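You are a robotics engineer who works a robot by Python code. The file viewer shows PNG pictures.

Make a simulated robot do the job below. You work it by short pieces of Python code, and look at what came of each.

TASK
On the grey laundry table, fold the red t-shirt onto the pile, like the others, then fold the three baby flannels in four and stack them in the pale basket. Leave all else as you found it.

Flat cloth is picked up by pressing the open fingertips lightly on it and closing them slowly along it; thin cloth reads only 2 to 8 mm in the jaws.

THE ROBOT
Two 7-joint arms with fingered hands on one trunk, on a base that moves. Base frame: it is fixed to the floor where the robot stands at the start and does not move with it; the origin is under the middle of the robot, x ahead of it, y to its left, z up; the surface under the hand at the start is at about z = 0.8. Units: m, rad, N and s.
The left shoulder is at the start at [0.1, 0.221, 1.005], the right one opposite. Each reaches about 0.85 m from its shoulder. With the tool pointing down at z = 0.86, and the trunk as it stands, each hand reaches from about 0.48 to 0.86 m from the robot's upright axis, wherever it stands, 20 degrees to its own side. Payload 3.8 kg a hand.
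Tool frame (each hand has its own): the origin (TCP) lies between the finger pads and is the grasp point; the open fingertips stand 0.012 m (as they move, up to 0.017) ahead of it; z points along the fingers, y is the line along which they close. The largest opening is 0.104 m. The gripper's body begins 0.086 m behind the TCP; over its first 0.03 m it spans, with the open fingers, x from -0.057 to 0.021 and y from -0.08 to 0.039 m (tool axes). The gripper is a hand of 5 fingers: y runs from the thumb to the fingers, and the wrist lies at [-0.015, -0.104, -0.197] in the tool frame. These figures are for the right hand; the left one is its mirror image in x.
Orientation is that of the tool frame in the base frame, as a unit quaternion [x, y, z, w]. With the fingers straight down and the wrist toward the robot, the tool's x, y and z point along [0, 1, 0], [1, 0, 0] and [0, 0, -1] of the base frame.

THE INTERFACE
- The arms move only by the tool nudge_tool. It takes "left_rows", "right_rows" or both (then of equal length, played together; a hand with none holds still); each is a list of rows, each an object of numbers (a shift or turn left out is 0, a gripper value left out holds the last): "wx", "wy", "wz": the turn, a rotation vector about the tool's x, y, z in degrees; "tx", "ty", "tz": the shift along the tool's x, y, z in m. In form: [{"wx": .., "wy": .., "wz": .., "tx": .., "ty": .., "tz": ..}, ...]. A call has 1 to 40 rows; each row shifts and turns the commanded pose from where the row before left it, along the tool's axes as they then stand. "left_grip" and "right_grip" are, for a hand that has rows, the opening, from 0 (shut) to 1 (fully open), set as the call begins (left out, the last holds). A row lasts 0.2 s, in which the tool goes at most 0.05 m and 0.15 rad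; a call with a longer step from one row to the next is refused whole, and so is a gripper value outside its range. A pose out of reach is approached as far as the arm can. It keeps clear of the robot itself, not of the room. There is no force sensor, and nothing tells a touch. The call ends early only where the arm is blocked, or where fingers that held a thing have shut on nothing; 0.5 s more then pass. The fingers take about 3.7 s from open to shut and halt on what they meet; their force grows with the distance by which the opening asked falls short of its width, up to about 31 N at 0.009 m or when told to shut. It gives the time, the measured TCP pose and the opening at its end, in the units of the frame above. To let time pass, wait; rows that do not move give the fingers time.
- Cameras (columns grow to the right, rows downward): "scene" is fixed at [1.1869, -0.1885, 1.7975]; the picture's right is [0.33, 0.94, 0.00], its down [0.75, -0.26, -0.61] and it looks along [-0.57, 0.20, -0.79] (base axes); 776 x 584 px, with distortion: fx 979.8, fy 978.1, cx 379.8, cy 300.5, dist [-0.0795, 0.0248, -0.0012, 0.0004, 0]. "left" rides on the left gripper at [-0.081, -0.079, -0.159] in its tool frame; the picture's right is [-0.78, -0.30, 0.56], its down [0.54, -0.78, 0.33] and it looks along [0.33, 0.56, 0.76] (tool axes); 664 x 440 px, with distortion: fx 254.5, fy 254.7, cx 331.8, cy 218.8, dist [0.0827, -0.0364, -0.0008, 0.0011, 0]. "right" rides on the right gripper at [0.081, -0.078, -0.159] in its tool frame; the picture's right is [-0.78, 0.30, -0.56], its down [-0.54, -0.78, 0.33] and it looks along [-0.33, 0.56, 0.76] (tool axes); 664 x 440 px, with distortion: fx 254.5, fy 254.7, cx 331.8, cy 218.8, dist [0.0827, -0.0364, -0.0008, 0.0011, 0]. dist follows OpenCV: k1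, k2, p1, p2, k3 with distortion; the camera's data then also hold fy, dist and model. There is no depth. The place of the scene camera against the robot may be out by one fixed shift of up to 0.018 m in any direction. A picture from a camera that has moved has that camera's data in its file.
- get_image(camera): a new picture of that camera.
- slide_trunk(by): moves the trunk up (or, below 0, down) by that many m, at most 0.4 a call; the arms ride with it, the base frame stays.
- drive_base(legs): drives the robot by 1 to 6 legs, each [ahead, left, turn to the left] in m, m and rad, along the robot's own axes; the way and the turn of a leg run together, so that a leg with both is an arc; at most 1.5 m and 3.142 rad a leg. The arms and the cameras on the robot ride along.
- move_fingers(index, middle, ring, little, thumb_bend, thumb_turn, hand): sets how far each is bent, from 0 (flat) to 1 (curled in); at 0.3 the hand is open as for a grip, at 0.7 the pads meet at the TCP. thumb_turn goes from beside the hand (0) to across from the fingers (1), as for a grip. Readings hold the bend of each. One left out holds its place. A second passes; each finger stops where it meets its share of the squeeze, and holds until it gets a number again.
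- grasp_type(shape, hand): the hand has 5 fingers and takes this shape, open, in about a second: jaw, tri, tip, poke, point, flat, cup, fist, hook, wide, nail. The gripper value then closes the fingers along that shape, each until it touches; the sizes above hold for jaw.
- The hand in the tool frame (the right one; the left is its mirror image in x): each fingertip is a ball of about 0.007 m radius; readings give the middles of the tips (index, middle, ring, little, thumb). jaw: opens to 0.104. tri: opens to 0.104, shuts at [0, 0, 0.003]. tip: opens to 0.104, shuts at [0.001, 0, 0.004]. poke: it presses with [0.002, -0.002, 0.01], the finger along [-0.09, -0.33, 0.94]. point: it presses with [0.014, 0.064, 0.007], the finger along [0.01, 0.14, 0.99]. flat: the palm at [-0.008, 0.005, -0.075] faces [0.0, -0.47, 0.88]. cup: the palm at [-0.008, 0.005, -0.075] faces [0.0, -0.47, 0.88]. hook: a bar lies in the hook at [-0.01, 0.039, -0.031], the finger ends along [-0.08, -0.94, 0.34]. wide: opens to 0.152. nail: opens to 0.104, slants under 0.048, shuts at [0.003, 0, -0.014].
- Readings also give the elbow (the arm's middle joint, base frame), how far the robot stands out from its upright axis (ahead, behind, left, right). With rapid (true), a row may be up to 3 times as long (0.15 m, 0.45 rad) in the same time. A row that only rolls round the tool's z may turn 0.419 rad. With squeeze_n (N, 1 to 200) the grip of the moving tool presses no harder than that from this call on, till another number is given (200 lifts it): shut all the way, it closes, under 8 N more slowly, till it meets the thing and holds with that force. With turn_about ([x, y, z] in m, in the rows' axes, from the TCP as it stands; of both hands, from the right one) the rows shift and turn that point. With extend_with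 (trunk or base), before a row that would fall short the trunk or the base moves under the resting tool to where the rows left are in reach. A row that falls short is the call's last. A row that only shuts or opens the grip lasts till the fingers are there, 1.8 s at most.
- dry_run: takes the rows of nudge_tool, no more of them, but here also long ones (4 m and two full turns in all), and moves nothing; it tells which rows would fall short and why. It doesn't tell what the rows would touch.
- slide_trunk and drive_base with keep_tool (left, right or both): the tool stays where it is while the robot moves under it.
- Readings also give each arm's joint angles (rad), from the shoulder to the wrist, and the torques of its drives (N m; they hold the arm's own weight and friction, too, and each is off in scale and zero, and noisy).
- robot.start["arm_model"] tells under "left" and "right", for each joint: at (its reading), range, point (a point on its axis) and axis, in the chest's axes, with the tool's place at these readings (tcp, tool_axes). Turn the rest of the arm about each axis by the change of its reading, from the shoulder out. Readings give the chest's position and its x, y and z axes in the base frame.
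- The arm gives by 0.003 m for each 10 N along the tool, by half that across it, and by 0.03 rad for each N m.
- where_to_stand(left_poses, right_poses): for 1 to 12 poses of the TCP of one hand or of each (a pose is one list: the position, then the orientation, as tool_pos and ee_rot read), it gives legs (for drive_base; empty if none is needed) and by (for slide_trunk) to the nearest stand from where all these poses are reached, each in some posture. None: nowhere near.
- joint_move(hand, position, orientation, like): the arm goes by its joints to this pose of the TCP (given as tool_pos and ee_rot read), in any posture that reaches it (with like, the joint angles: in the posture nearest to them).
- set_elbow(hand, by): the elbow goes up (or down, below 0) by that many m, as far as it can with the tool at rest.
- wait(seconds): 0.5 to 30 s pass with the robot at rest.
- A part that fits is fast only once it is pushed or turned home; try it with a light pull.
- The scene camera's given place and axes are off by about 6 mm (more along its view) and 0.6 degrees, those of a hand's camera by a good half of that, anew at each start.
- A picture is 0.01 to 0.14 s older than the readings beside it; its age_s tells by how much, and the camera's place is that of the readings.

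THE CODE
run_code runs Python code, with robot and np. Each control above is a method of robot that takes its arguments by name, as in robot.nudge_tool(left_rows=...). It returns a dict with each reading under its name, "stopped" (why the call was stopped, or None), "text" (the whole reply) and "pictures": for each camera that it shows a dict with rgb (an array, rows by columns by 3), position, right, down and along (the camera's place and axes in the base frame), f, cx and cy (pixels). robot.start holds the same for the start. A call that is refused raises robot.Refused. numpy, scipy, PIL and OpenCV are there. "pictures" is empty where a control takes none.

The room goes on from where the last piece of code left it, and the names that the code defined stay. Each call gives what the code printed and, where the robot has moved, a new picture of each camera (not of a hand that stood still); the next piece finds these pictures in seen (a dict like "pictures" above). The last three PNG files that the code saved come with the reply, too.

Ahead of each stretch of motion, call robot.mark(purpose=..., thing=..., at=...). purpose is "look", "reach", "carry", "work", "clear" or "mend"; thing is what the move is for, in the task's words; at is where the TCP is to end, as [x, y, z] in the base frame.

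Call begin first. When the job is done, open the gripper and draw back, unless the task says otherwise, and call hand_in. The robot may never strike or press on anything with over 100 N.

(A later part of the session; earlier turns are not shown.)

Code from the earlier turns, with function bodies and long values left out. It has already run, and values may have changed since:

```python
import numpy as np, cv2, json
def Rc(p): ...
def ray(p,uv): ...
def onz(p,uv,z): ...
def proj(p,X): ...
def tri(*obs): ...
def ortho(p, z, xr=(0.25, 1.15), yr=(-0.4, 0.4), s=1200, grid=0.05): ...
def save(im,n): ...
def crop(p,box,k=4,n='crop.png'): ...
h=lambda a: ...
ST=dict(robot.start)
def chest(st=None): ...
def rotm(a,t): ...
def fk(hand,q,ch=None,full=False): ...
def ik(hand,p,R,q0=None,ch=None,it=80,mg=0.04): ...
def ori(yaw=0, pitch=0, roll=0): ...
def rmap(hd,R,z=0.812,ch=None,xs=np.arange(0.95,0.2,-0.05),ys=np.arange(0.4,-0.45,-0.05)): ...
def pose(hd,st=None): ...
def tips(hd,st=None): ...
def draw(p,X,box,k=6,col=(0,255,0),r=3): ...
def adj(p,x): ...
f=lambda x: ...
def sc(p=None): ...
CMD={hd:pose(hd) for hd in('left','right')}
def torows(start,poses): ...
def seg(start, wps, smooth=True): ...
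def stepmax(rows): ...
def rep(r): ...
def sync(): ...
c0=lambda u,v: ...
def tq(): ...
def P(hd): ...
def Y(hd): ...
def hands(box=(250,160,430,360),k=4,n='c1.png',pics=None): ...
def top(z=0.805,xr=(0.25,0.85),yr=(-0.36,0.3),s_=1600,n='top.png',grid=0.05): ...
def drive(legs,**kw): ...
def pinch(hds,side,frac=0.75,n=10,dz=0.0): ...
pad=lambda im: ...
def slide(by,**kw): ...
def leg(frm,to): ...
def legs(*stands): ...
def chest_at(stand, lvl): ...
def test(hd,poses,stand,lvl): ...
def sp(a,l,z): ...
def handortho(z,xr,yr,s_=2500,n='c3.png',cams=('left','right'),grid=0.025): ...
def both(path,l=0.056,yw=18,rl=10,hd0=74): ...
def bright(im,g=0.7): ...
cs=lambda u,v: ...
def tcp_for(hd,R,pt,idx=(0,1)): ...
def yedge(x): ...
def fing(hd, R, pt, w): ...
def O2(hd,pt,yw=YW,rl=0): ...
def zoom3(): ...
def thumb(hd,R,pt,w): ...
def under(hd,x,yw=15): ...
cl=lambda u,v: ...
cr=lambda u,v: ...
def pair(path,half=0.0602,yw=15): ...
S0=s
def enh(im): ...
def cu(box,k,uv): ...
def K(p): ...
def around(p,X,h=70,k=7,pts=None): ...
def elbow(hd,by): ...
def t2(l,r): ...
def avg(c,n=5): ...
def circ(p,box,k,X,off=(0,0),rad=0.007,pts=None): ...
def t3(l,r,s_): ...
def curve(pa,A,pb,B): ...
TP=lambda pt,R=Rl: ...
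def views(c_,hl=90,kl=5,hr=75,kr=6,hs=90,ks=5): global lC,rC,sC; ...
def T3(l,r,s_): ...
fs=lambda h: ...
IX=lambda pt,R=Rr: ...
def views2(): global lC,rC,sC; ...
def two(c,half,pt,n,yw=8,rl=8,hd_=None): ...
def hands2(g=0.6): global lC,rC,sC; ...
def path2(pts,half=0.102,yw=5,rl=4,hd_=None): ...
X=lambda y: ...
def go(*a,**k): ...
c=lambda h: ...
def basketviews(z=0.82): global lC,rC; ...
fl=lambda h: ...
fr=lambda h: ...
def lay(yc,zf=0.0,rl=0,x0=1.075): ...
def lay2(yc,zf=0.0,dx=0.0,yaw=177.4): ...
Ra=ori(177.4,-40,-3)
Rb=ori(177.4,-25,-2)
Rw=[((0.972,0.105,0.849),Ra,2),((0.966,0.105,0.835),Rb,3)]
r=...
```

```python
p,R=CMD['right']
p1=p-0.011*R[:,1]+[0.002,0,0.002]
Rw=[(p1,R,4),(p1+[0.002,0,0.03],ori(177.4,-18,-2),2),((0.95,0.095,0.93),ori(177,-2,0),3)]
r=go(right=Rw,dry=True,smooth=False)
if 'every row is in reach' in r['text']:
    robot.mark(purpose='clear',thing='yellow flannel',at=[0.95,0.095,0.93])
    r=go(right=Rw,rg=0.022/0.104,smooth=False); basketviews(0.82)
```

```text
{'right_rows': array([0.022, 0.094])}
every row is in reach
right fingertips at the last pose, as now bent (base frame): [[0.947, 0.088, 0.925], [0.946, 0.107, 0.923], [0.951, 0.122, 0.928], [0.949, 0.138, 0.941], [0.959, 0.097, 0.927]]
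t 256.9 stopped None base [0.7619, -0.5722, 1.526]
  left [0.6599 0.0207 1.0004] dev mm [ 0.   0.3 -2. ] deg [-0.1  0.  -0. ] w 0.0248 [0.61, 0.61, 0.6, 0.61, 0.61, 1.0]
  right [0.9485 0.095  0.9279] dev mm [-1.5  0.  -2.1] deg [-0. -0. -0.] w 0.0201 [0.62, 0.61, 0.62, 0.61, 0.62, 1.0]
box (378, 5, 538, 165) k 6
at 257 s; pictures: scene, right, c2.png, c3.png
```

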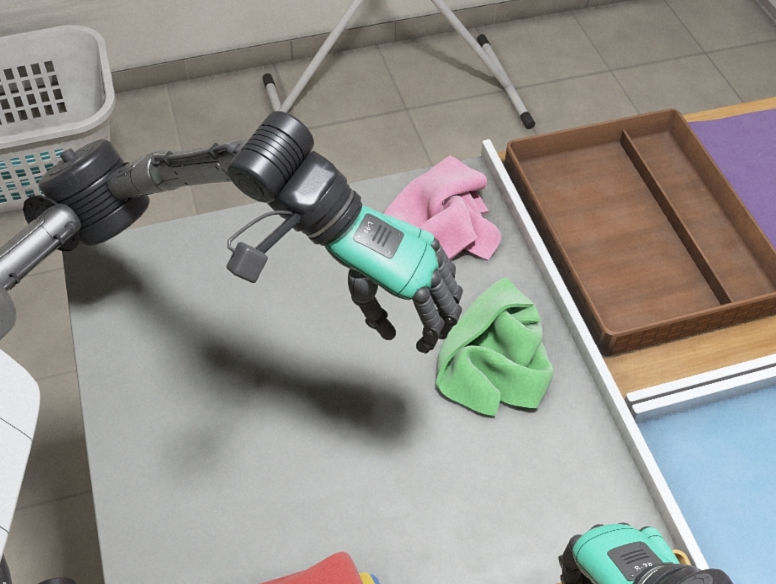

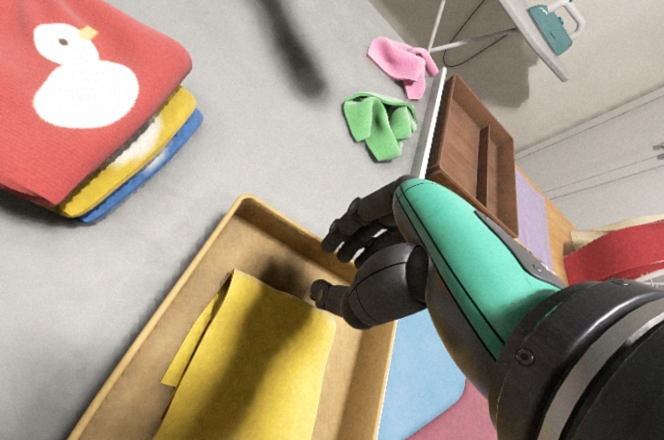

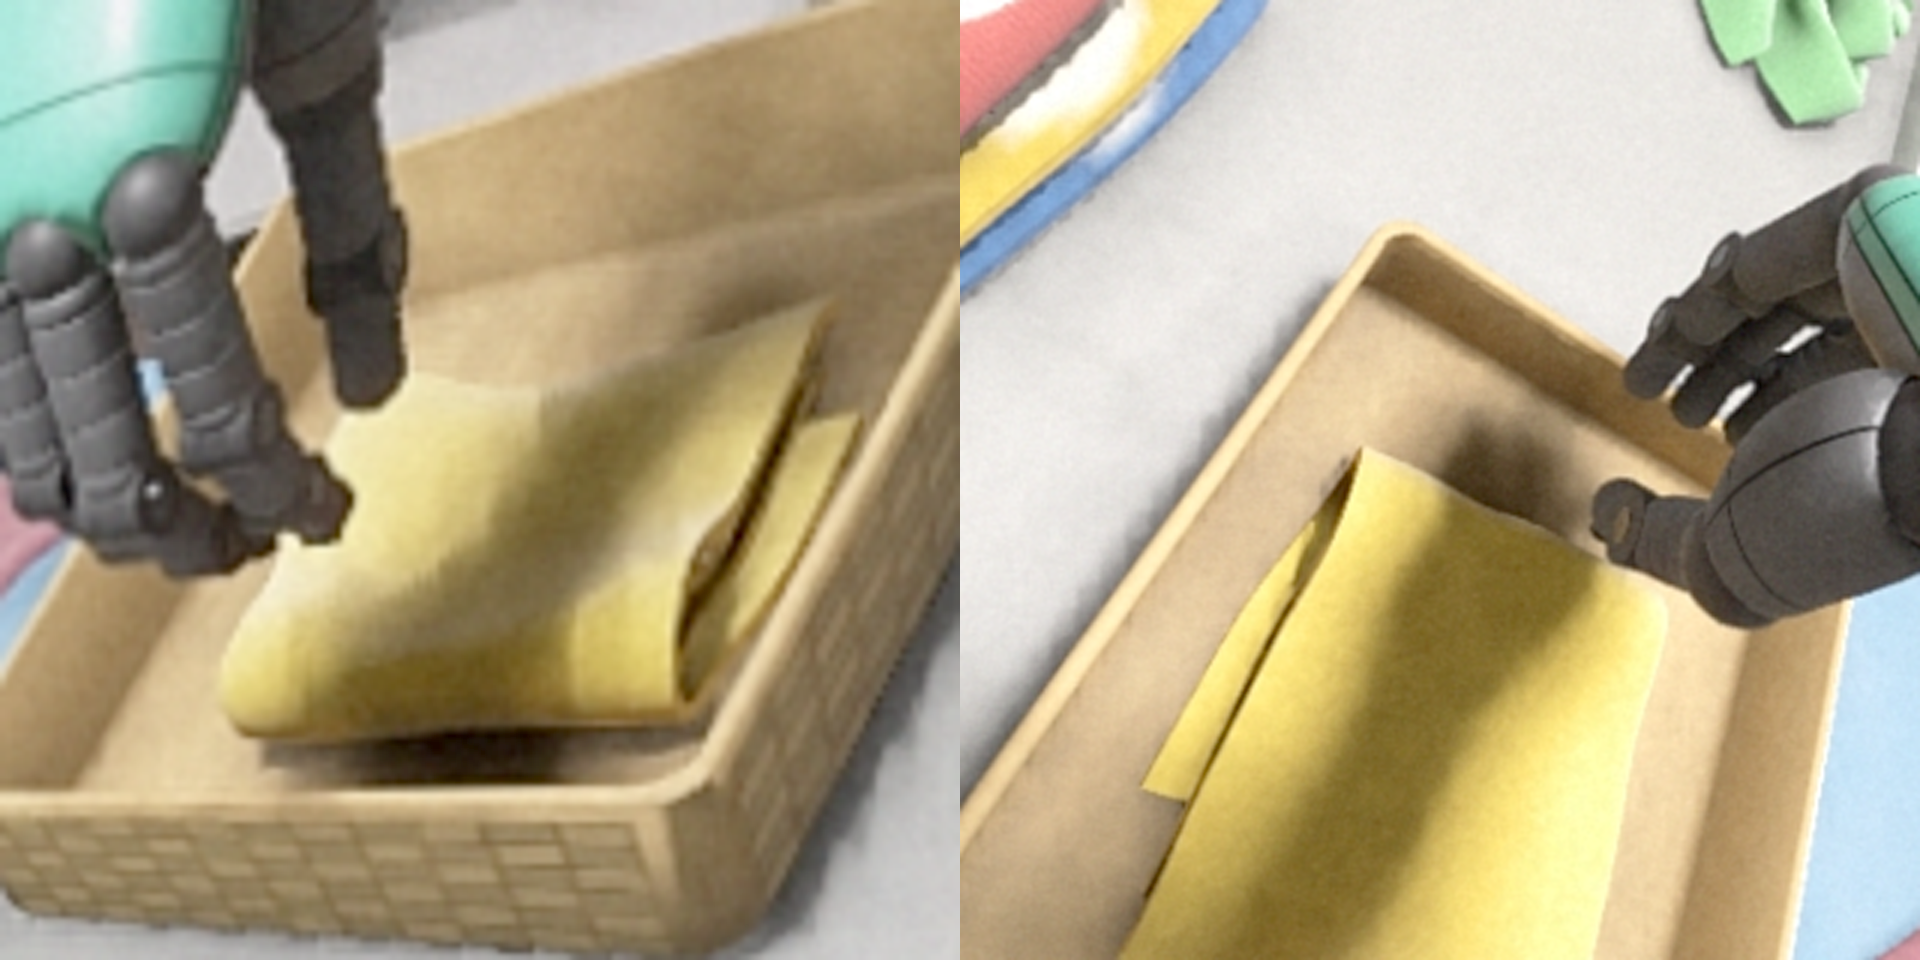

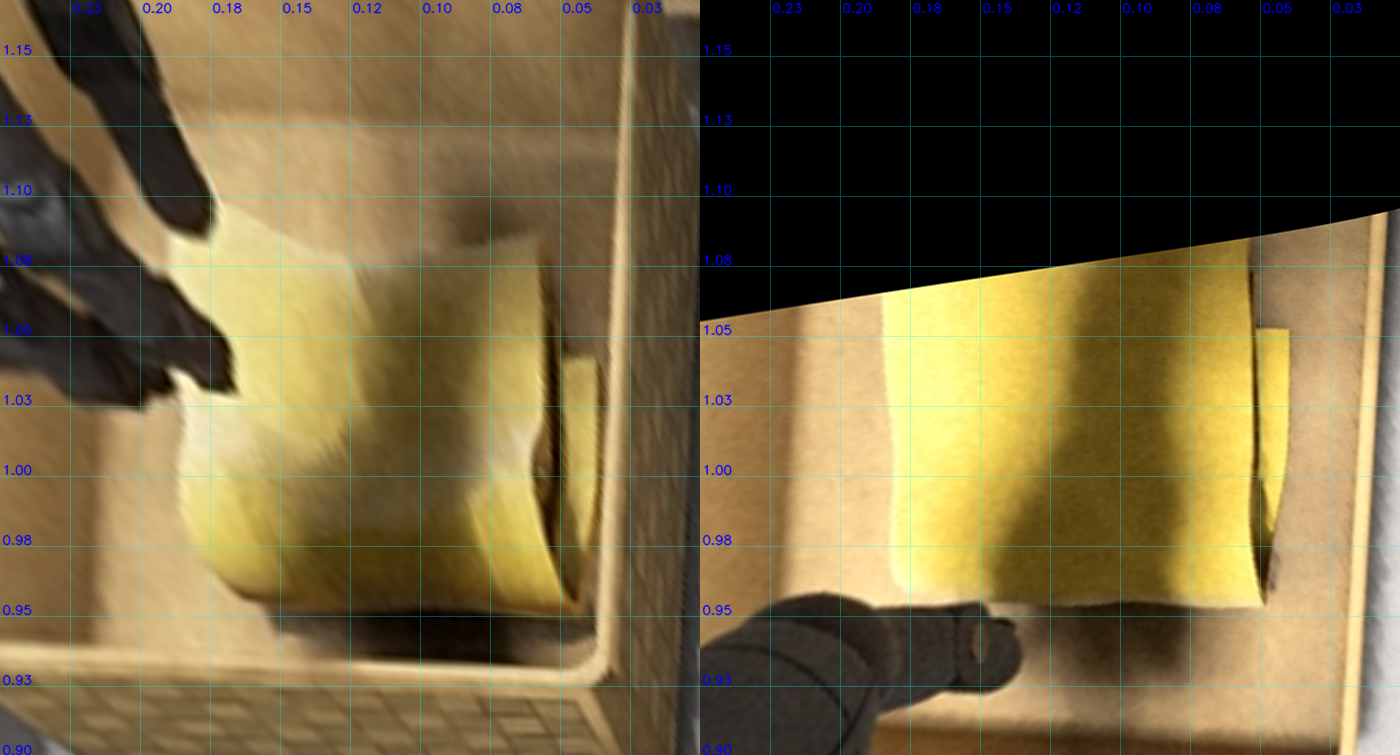

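```python
Rs=ori(177.4,2,3)
Rw=[((0.985,0.108,0.87),Rs,3),((0.992,0.108,0.8385),Rs,3)]
r=go(right=Rw,dry=True)
if 'every row is in reach' in r['text']:
    robot.mark(purpose='mend',thing='yellow flannel',at=[0.962,0.109,0.838])
    r=go(right=Rw,rg=0.006/0.104); tq(); print(tips('right').round(4)); basketviews(0.82)
```

```text
{'right_rows': array([0.029, 0.029])}
every row is in reach
right fingertips at the last pose, as now bent (base frame): [[0.973, 0.102, 0.834], [0.974, 0.119, 0.833], [0.975, 0.135, 0.836], [0.973, 0.152, 0.848], [1.01, 0.106, 0.833]]
t 258.6 stopped None base [0.7619, -0.5722, 1.526]
  left [0.6597 0.0203 1.0006] dev mm [-0.2 -0.1 -1.8] deg [-0.1  0.  -0. ] w 0.0248 [0.61, 0.61, 0.6, 0.61, 0.61, 1.0]
  right [0.9906 0.1073 0.8382] dev mm [-1.4 -0.7 -0.3] deg [-0.1 -0.1  0. ] w 0.007 [0.69, 0.69, 0.67, 0.68, 0.68, 1.0]
    left [13.52, 1.23, 6.74, 0.81, -0.23, 0.97, 0.02] tipz [0.9934 0.9932 0.9956 1.0108 0.9866]
    right [18.3, 0.37, 2.55, 0.55, 0.38, -0.12, -0.08] tipz [0.8268 0.8278 0.83   0.8413 0.8279]
[[0.9802 0.1014 0.8338]
 [0.9813 0.1185 0.8348]
 [0.9804 0.1351 0.837 ]
 [0.9805 0.1515 0.8483]
 [1.0007 0.1069 0.8349]]
box (377, 5, 537, 165) k 6
at 259 s; pictures: scene, right, c2.png, c3.png
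```

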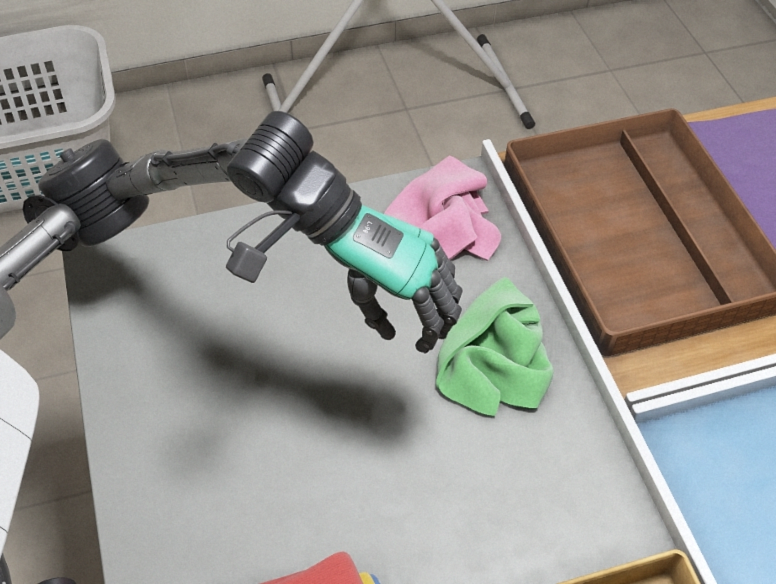

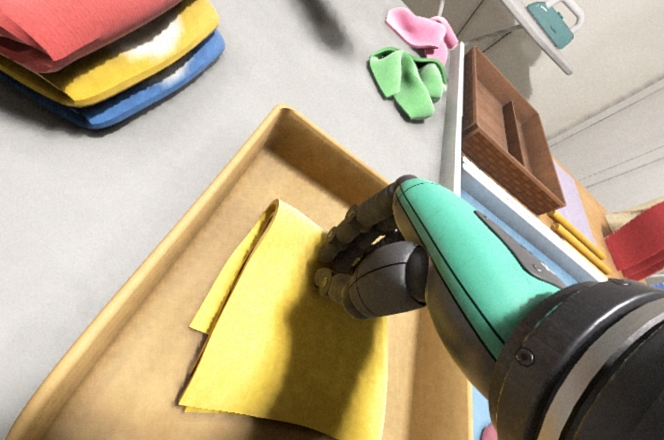

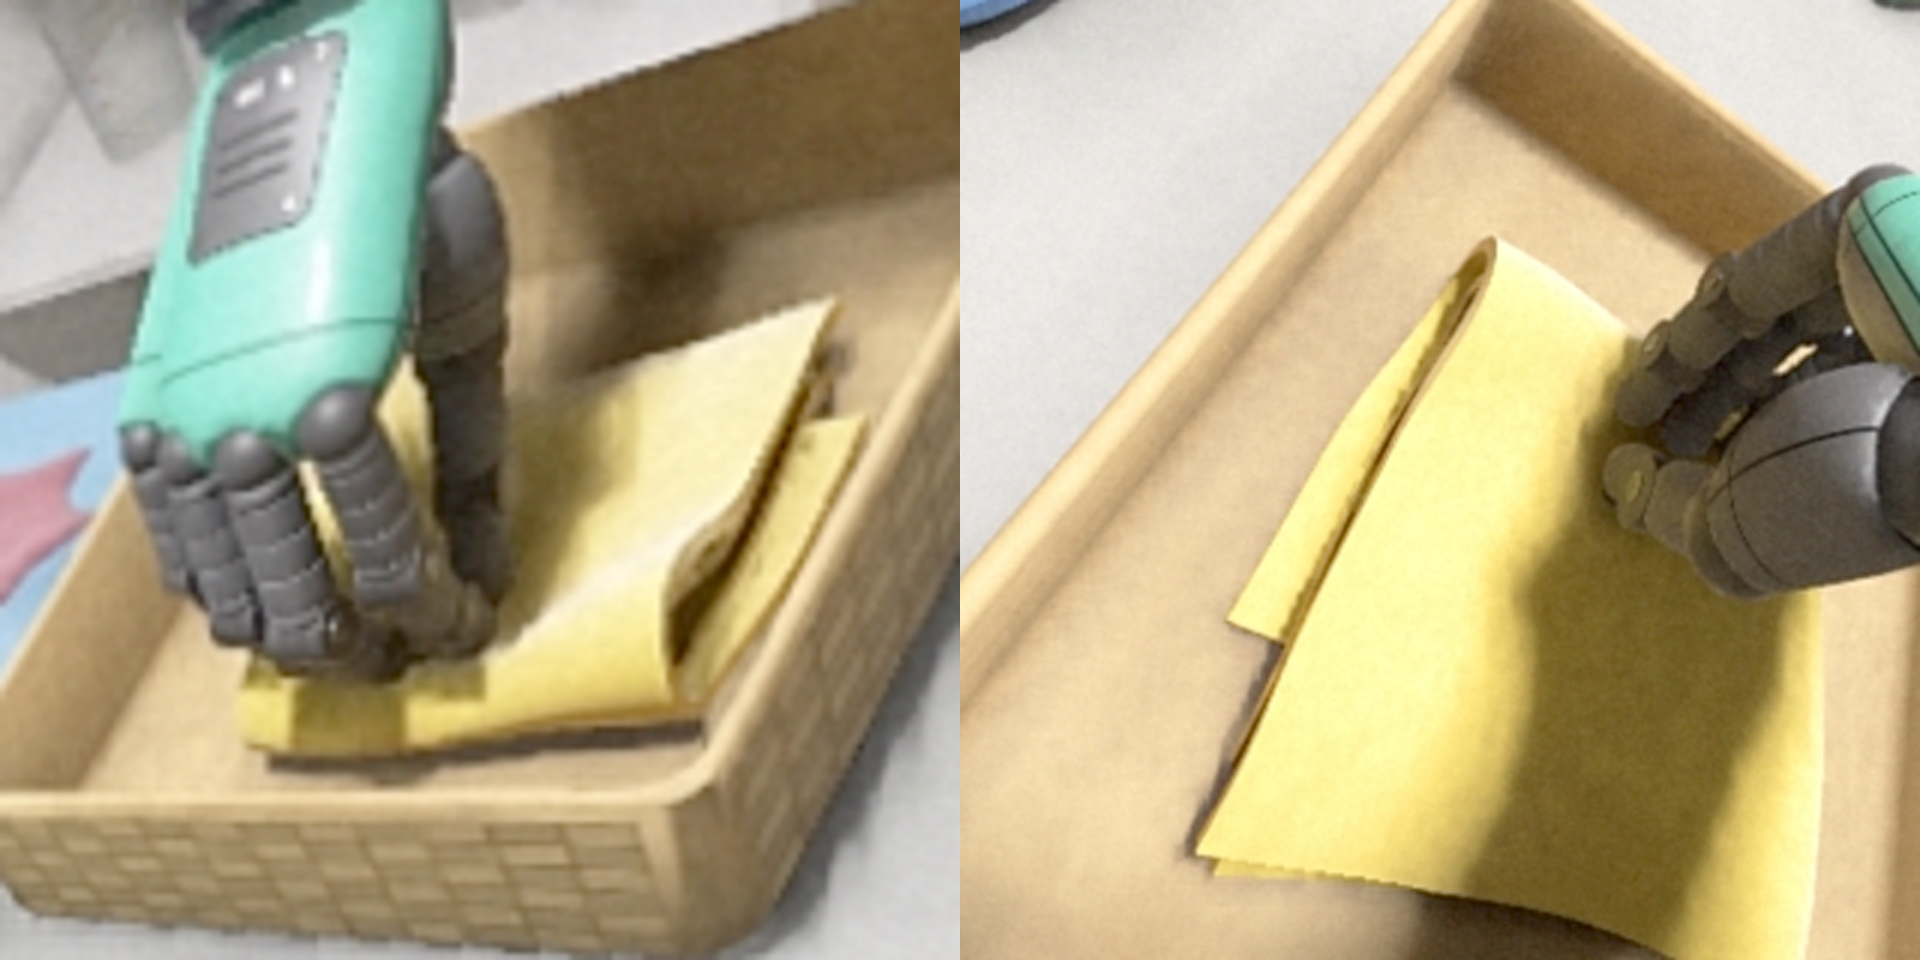

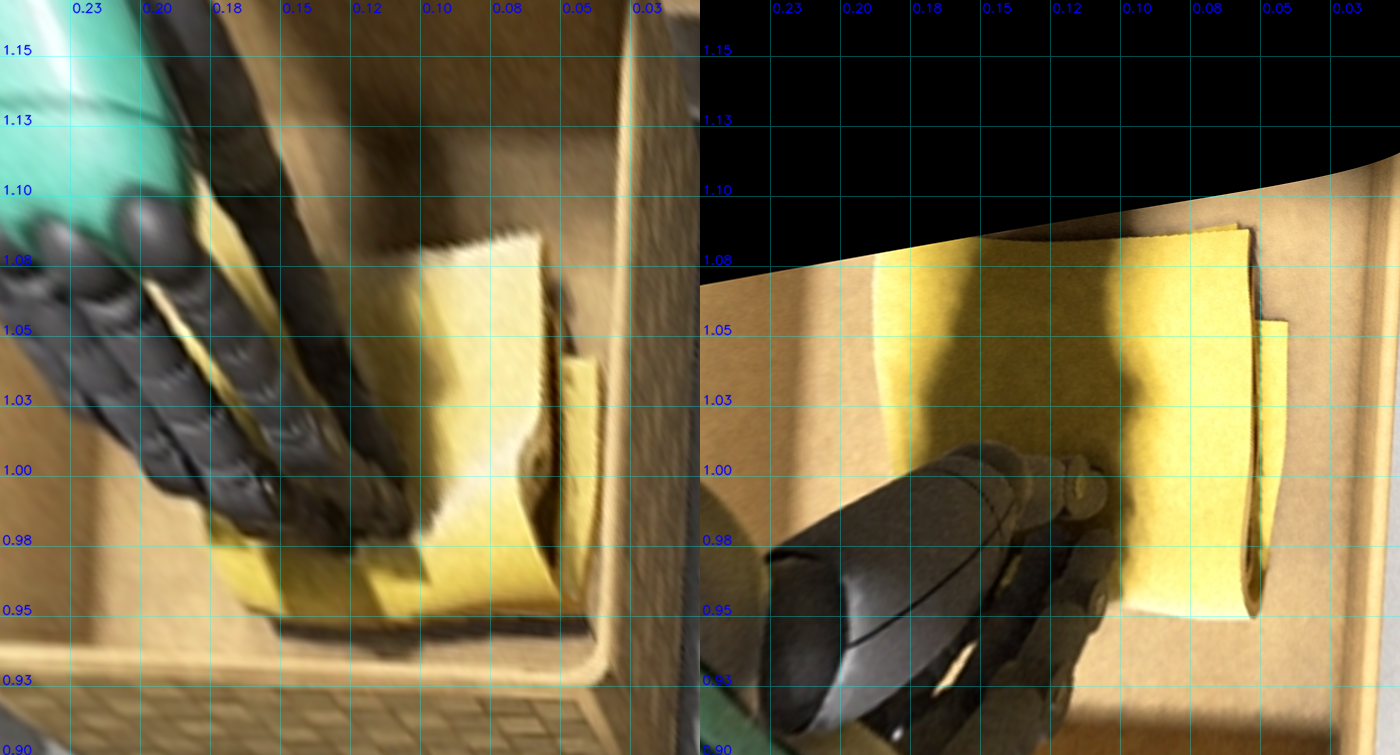

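```python
Rw=[((0.989,0.108,0.8425),Rs,1),((0.965,0.108,0.841),Rs,5)]
r=go(right=Rw,smooth=False); basketviews(0.82)
```

```text
t 260.4 stopped None base [0.7619, -0.5722, 1.526]
  left [0.6598 0.0206 1.0006] dev mm [-0.1  0.2 -1.8] deg [-0.1  0.  -0. ] w 0.0248 [0.61, 0.61, 0.6, 0.61, 0.61, 1.0]
  right [0.9641 0.1074 0.8392] dev mm [-0.9 -0.6 -1.8] deg [0. 0. 0.] w 0.0053 [0.67, 0.67, 0.68, 0.68, 0.68, 1.0]
box (378, 5, 538, 165) k 6
at 260 s; pictures: scene, right, c2.png, c3.png
```

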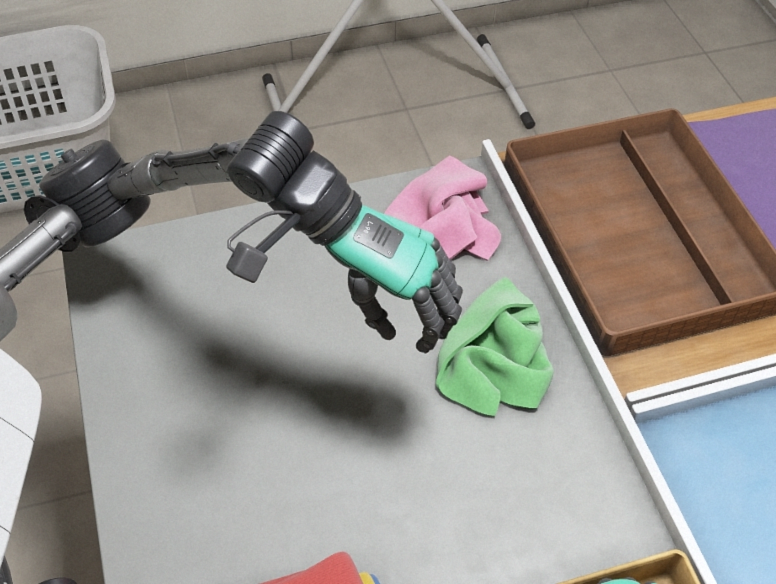

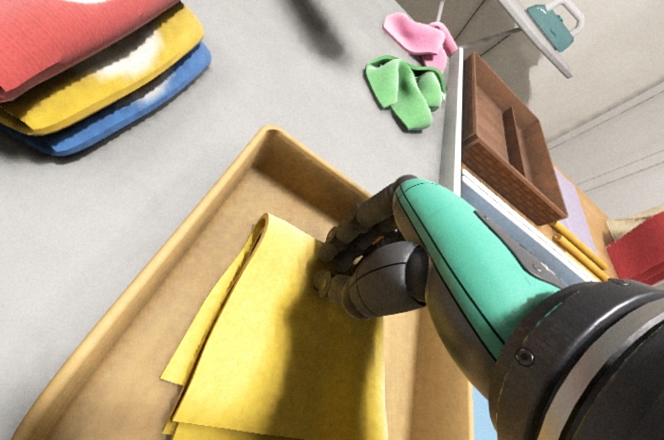

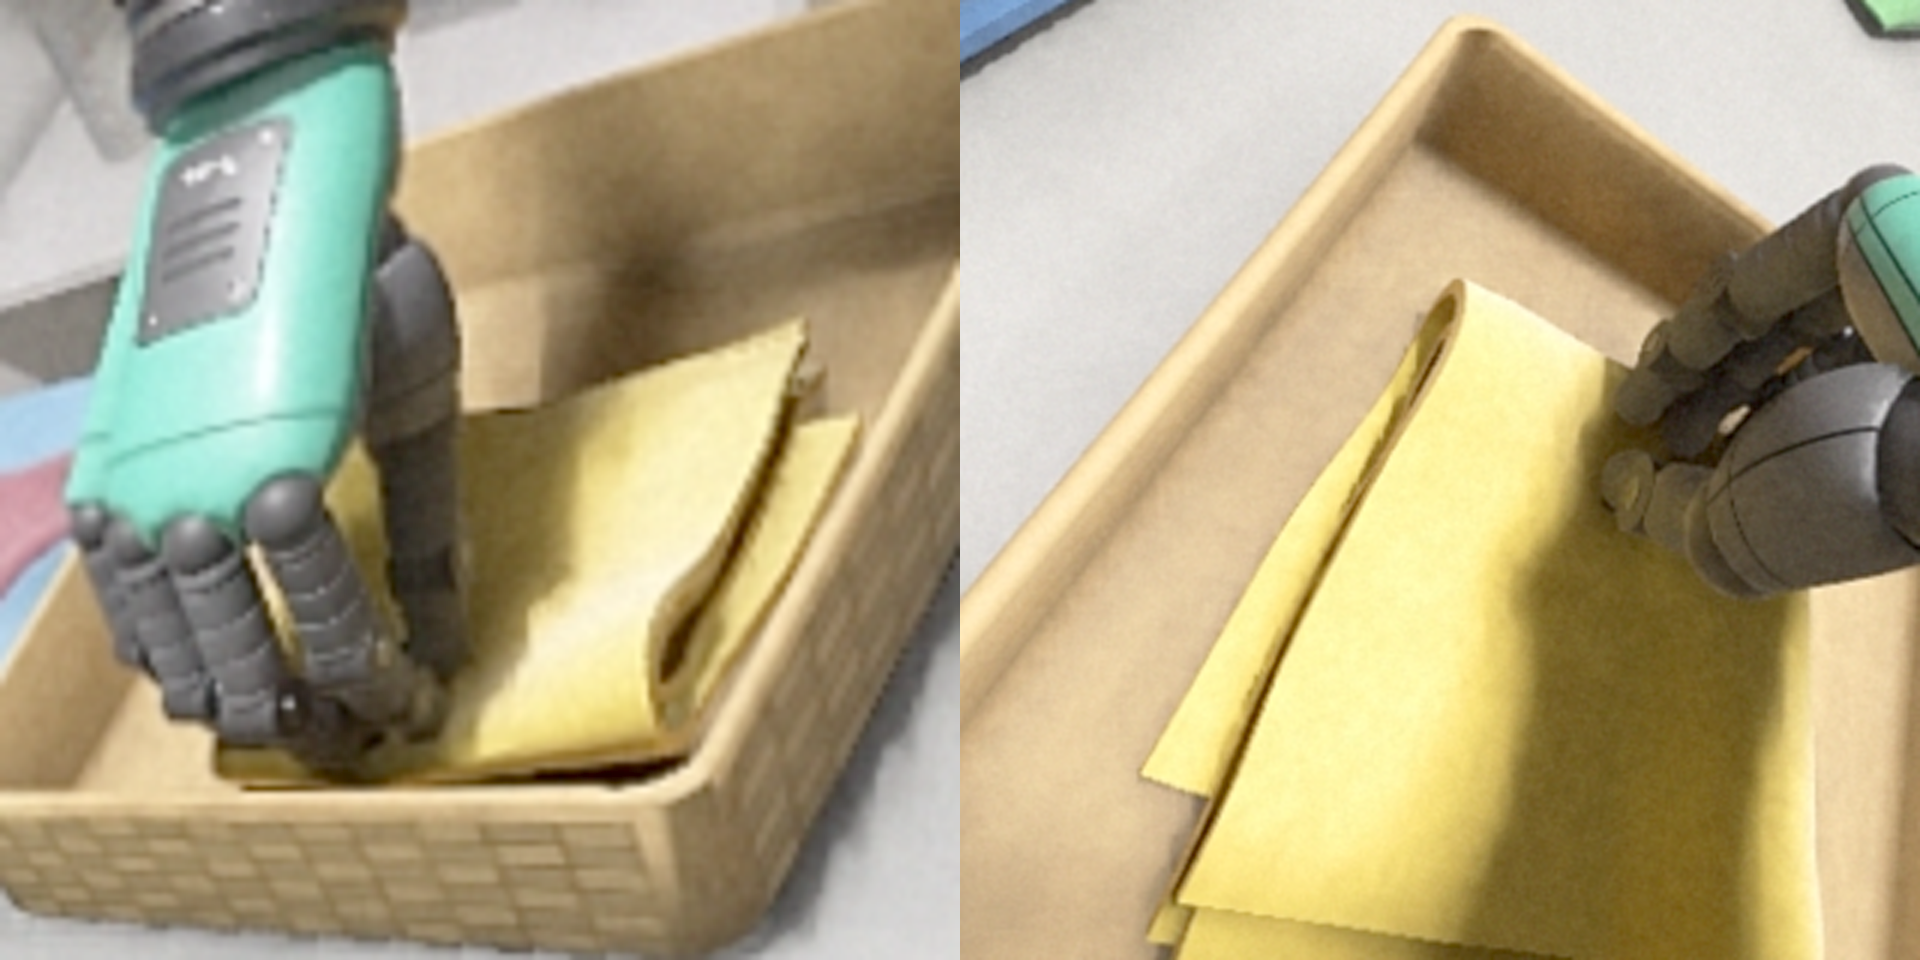

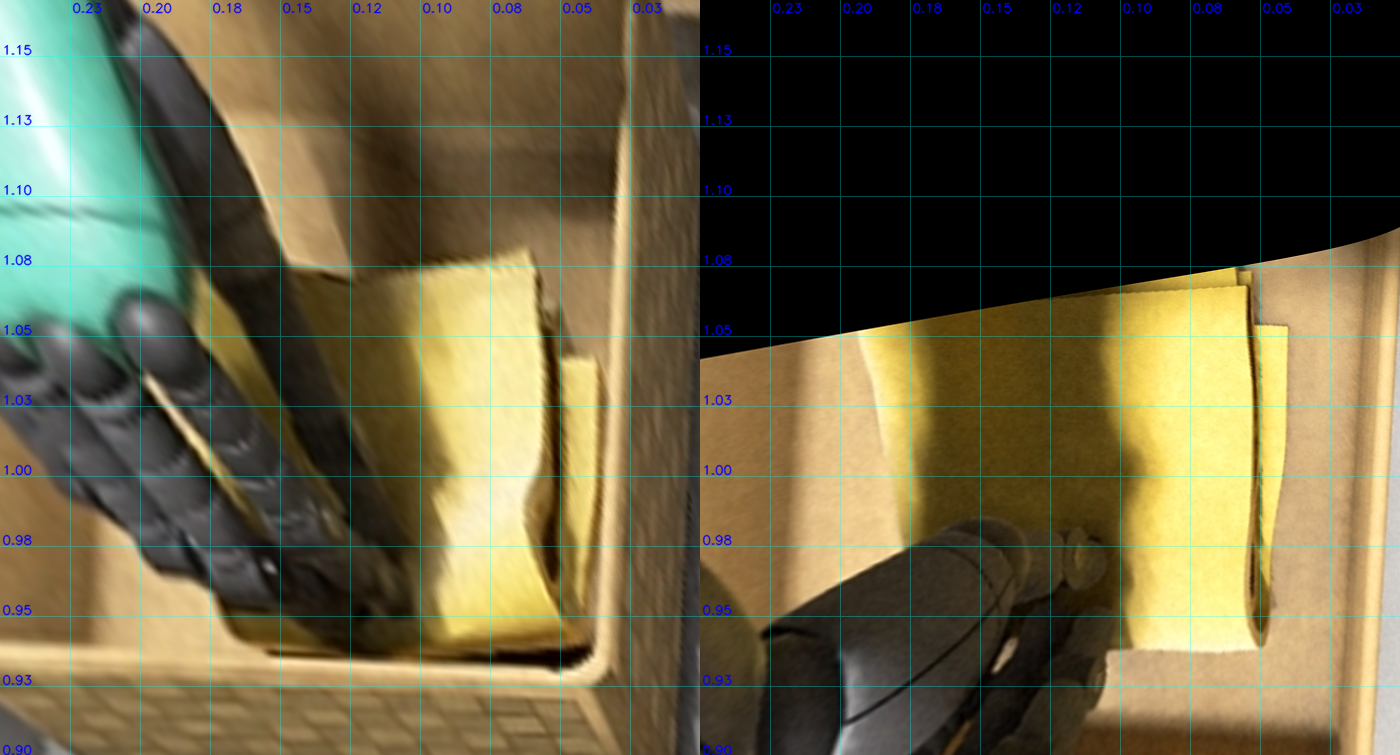

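```python
robot.mark(purpose='clear',thing='yellow flannel',at=[0.95,0.108,0.91])
Rw=[((0.963,0.108,0.875),Rs,2),((0.90,0.105,0.925),ori(168,10,2),4),((0.79,0.10,0.92),ori(152,22,0),5)]
Lw=[(P('left'),None,2),((0.60,0.02,0.99),ori(56,12),4),((0.52,0.03,0.96),ori(62,15),5)]
r=go(left=Lw,right=Rw,dry=True)
if 'every row is in reach' in r['text']:
    r=go(right=Rw[:2],rg=0.034/0.104)
    lY=avg('left',2); save(np.hstack([bright(around(lY,(1.03,0.12,0.83),80,6),0.7)]),'c1.png')
    robot.mark(purpose='reach',thing='green flannel',at=[0.675,0.125,0.82])
    r=go(left=[((0.52,0.03,0.96),ori(62,15),6)],right=Rw[2:],lg=0.036/0.104); print(ST['left_elbow'],ST['right_elbow'])
    c_=(0.60,0.16,0.83); lC=avg('left',3); rC=avg('right',3); sC=sc(avg('scene',3))
    save(np.hstack([bright(around(lC,c_,90,5),0.8),bright(around(rC,c_,90,5),0.8)]),'c2.png'); save(around(sC,c_,90,6),'c3.png')
```

```text
{'left_rows': array([0.02 , 0.028]), 'right_rows': array([0.025, 0.072])}
every row is in reach
left fingertips at the last pose, as now bent (base frame): [[0.534, 0.044, 0.96], [0.519, 0.052, 0.96], [0.505, 0.06, 0.963], [0.491, 0.065, 0.977], [0.511, 0.013, 0.951]]
right fingertips at the last pose, as now bent (base frame): [[0.777, 0.1, 0.919], [0.785, 0.115, 0.919], [0.793, 0.129, 0.923], [0.804, 0.141, 0.934], [0.797, 0.096, 0.912]]
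t 262.1 stopped None base [0.7619, -0.5722, 1.526]
  left [0.6599 0.0206 1.0004] dev mm [ 0.   0.2 -2. ] deg [-0.1  0.  -0. ] w 0.0248 [0.61, 0.61, 0.6, 0.61, 0.61, 1.0]
  right [0.8995 0.1047 0.9231] dev mm [-0.5 -0.3 -1.9] deg [-0.2 -0.2 -0.3] w 0.0334 [0.57, 0.57, 0.57, 0.57, 0.57, 1.0]
box (377, 5, 537, 165) k 6
t 263.7 stopped None base [0.7619, -0.5722, 1.526]
  left [0.5197 0.0294 0.9591] dev mm [-0.3 -0.6 -0.9] deg [ 0.1  0.4 -0.1] w 0.0355 [0.57, 0.56, 0.56, 0.56, 0.57, 1.0]
  right [0.7889 0.0998 0.9181] dev mm [-1.1 -0.2 -1.9] deg [-0.1  0.3 -0.1] w 0.0334 [0.57, 0.57, 0.57, 0.57, 0.57, 1.0]
[0.2781, -0.344, 0.972] [1.141, -0.232, 1.0321]
box (286, 125, 466, 305) k 5
box (193, 97, 373, 277) k 5
box (403, 252, 583, 432) k 6
at 264 s; pictures: scene, right, left, c1.png, c2.png, c3.png
```

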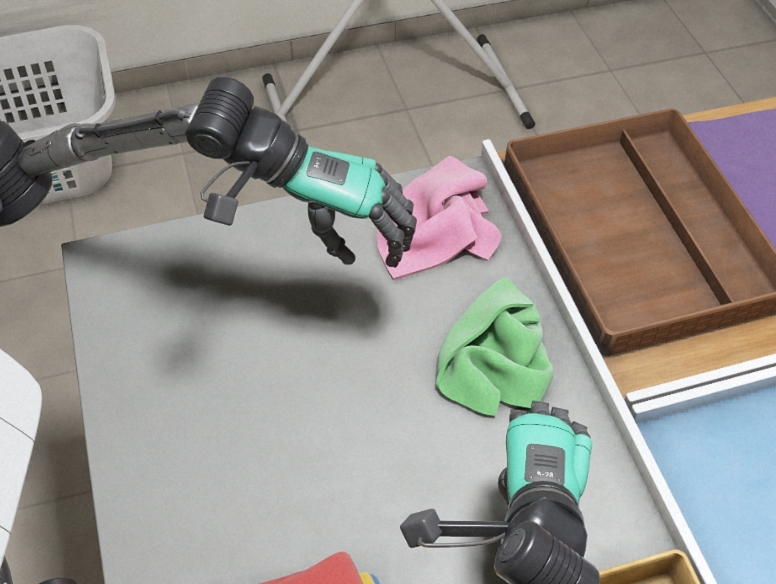

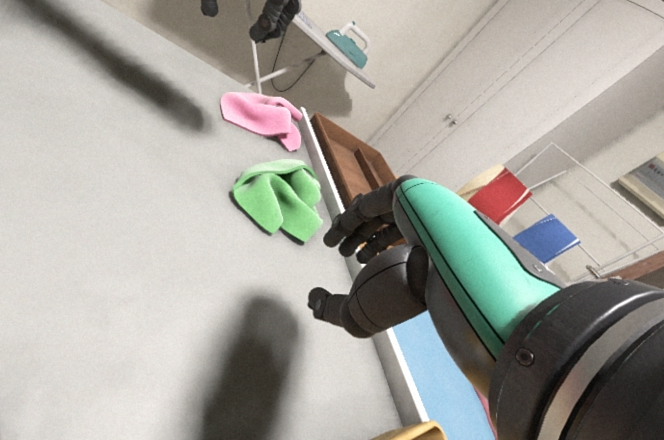

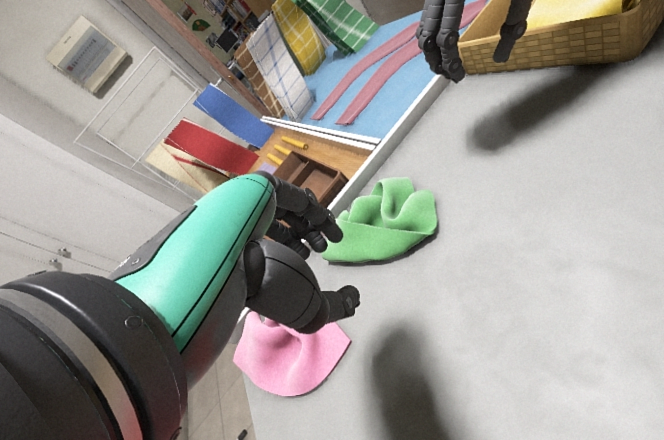

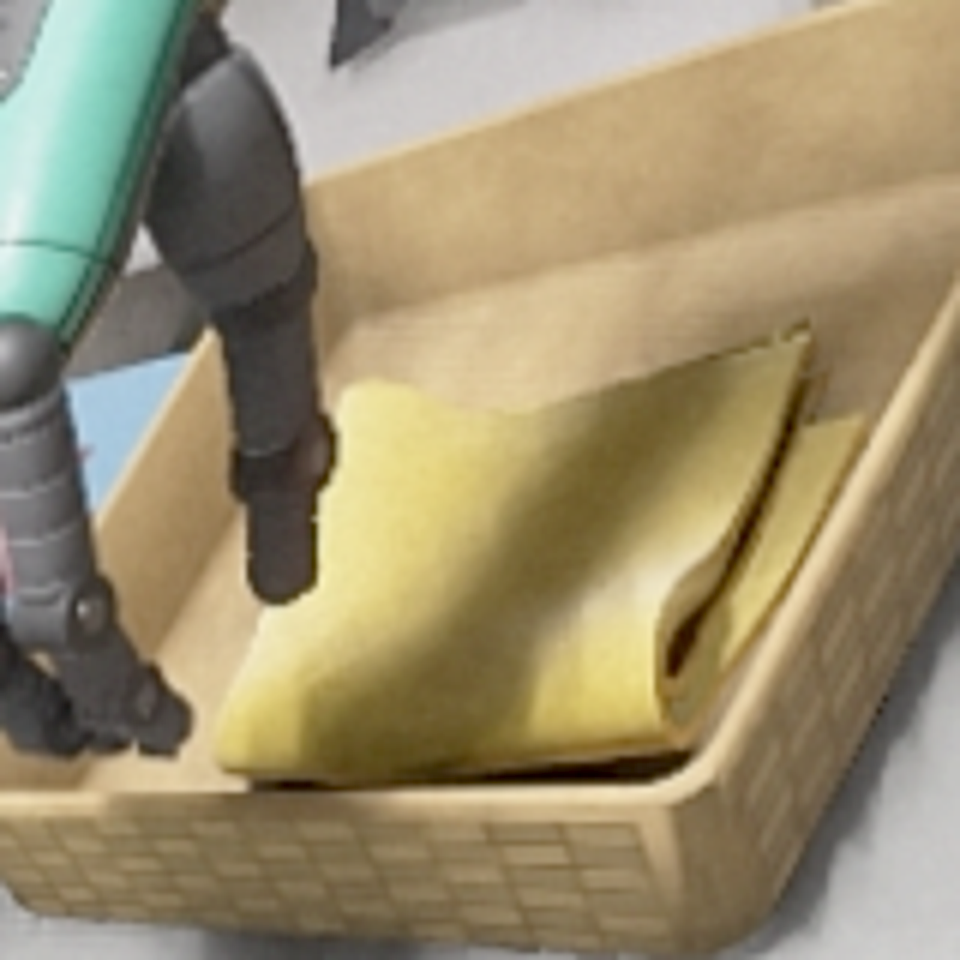

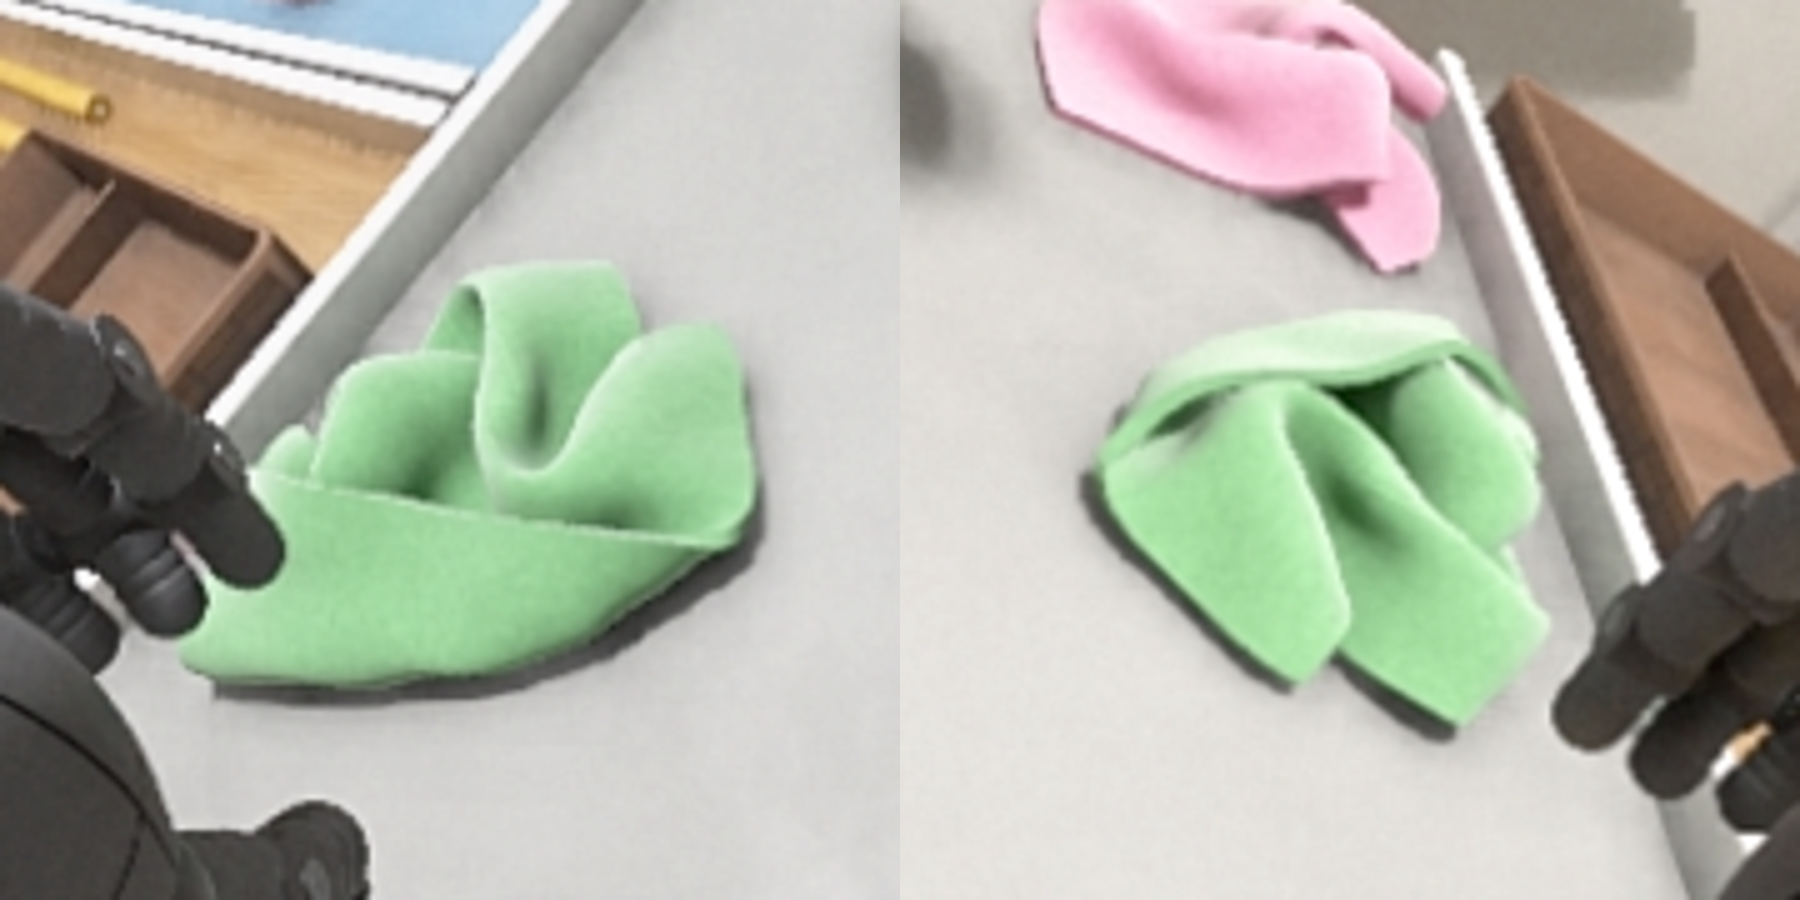

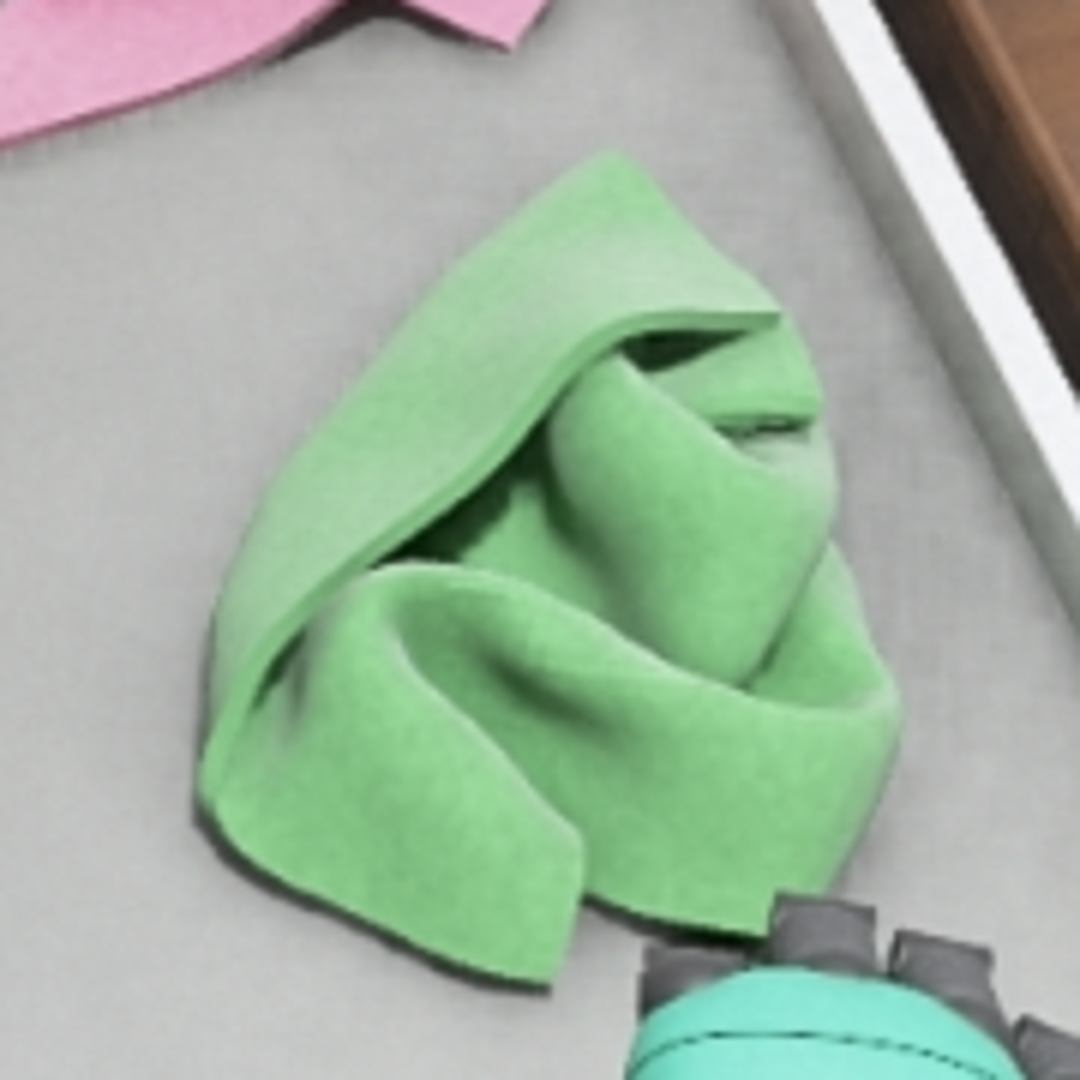

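```python
def mk(bl,kl,br,kr,bs,ks,offr=900):
    def t3(l,r,s_):
        o=[]
        if l: o.append((lC,cu(bl,kl,l)))
        if r: o.append((rC,cu(br,kr,(r[0]-offr,r[1]))))
        if s_: o.append((sC,cu(bs,ks,s_)))
        return tri(*o)
    return t3
t3=mk((286,125),5,(193,97),5,(403,252),6)
print('E',t3(None,(1293,685),(548,985)))
print('E ridge end',t3((712,325),(1350,612),(582,850)))
print('F',t3((615,265),(1462,725),None), onz(S0,[cu((425,270),7,(785,965))],0.81))
print('F ridge end',t3((468,283),(1548,628),(897,700)))
print('arc',t3((735,540),(1100,470),(203,785)))
print('G',t3(None,(1520,410),(780,315)))
print('notch',t3(None,(1335,652),(583,890)))
Re=ori(165,35); w=0.04
pe=thumb('right',Re,(0.712,0.146,0.832),w); print(pe)
r=go(right=[(pe,Re,6)],dry=True)
```

```text
E (array([0.6921, 0.1212, 0.8288]), [0.0004, 0.0004])
E ridge end (array([0.6667, 0.1357, 0.8246]), [0.0135, 0.0089, 0.0048])
F (array([0.6831, 0.1825, 0.8105]), [0.0045, 0.0045]) [[0.68918203 0.17907776 0.81      ]]
F ridge end (array([0.6544, 0.2126, 0.8278]), [0.0037, 0.0043, 0.0008])
arc (array([0.6181, 0.0838, 0.8111]), [0.0022, 0.0057, 0.0038])
G (array([0.5745, 0.2197, 0.849 ]), [0.0001, 0.0001])
notch (array([0.6747, 0.1376, 0.8256]), [0.0013, 0.0013])
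[0.69229861 0.15127897 0.84994402]
{'right_rows': array([0.022, 0.053])}
every row is in reach
right fingertips at the last pose, as now bent (base frame): [[0.669, 0.151, 0.859], [0.673, 0.168, 0.859], [0.679, 0.183, 0.863], [0.689, 0.197, 0.873], [0.71, 0.146, 0.832]]
at 264 s; pictures: scene
```

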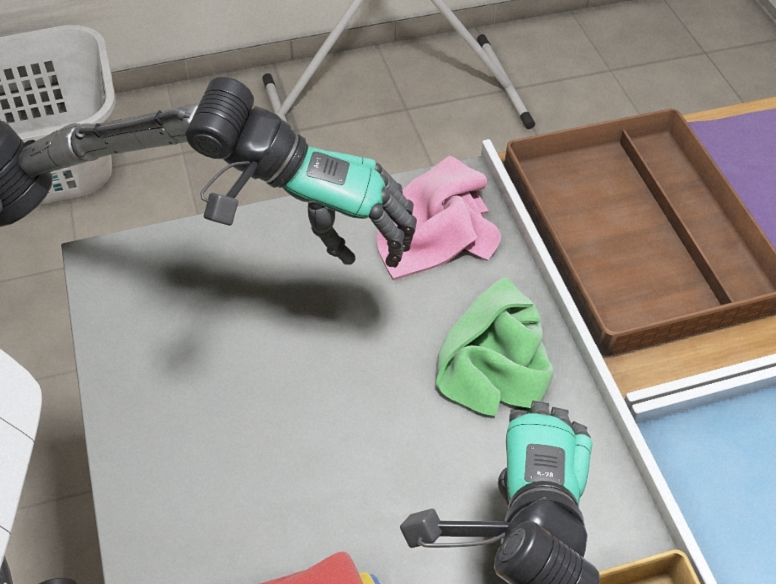

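```python
pe=thumb('right',Re,(0.718,0.146,0.836),w)
Lw=[((0.53,-0.01,0.90),ori(62,28),6)]; Rw=[(pe,Re,6)]
r=go(left=Lw,right=Rw,dry=True)
if 'every row is in reach' in r['text']:
    r=go(left=Lw,right=Rw,rg=w/0.104); print(ST['left_elbow'],ST['right_elbow'],tips('right').round(4))
    c_=(0.67,0.135,0.82); lC=avg('left',3); rC=avg('right',3); sC=sc(avg('scene',3))
    save(np.hstack([bright(around(lC,c_,56,8),0.8),bright(around(rC,c_,75,6)[:896],0.8)]),'c2.png'); save(around(sC,c_,70,7),'c3.png')
```

```text
{'left_rows': array([0.012, 0.038]), 'right_rows': array([0.021, 0.053])}
every row is in reach
left fingertips at the last pose, as now bent (base frame): [[0.546, 0.008, 0.907], [0.531, 0.016, 0.907], [0.517, 0.023, 0.911], [0.501, 0.026, 0.924], [0.519, -0.029, 0.884]]
right fingertips at the last pose, as now bent (base frame): [[0.675, 0.151, 0.863], [0.679, 0.168, 0.863], [0.685, 0.183, 0.867], [0.695, 0.197, 0.877], [0.716, 0.146, 0.836]]
t 265.5 stopped None base [0.762, -0.5722, 1.526]
  left [ 0.5297 -0.01    0.8995] dev mm [-0.3  0.  -0.5] deg [0.1 0.4 0.1] w 0.0355 [0.57, 0.56, 0.56, 0.56, 0.56, 1.0]
  right [0.6979 0.1509 0.8524] dev mm [-0.4 -0.4 -1.5] deg [-0.3  0.3  0.1] w 0.0376 [0.55, 0.55, 0.54, 0.55, 0.56, 1.0]
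[0.2541, -0.4451, 1.031] [1.014, -0.1921, 0.9528] [[0.6725 0.1507 0.8646]
 [0.6774 0.1676 0.8645]
 [0.6836 0.1825 0.869 ]
 [0.693  0.1966 0.8793]
 [0.7187 0.1445 0.833 ]]
box (341, 130, 453, 242) k 8
box (208, 186, 358, 336) k 6
box (426, 330, 566, 470) k 7
at 266 s; pictures: scene, right, left, c2.png, c3.png
```

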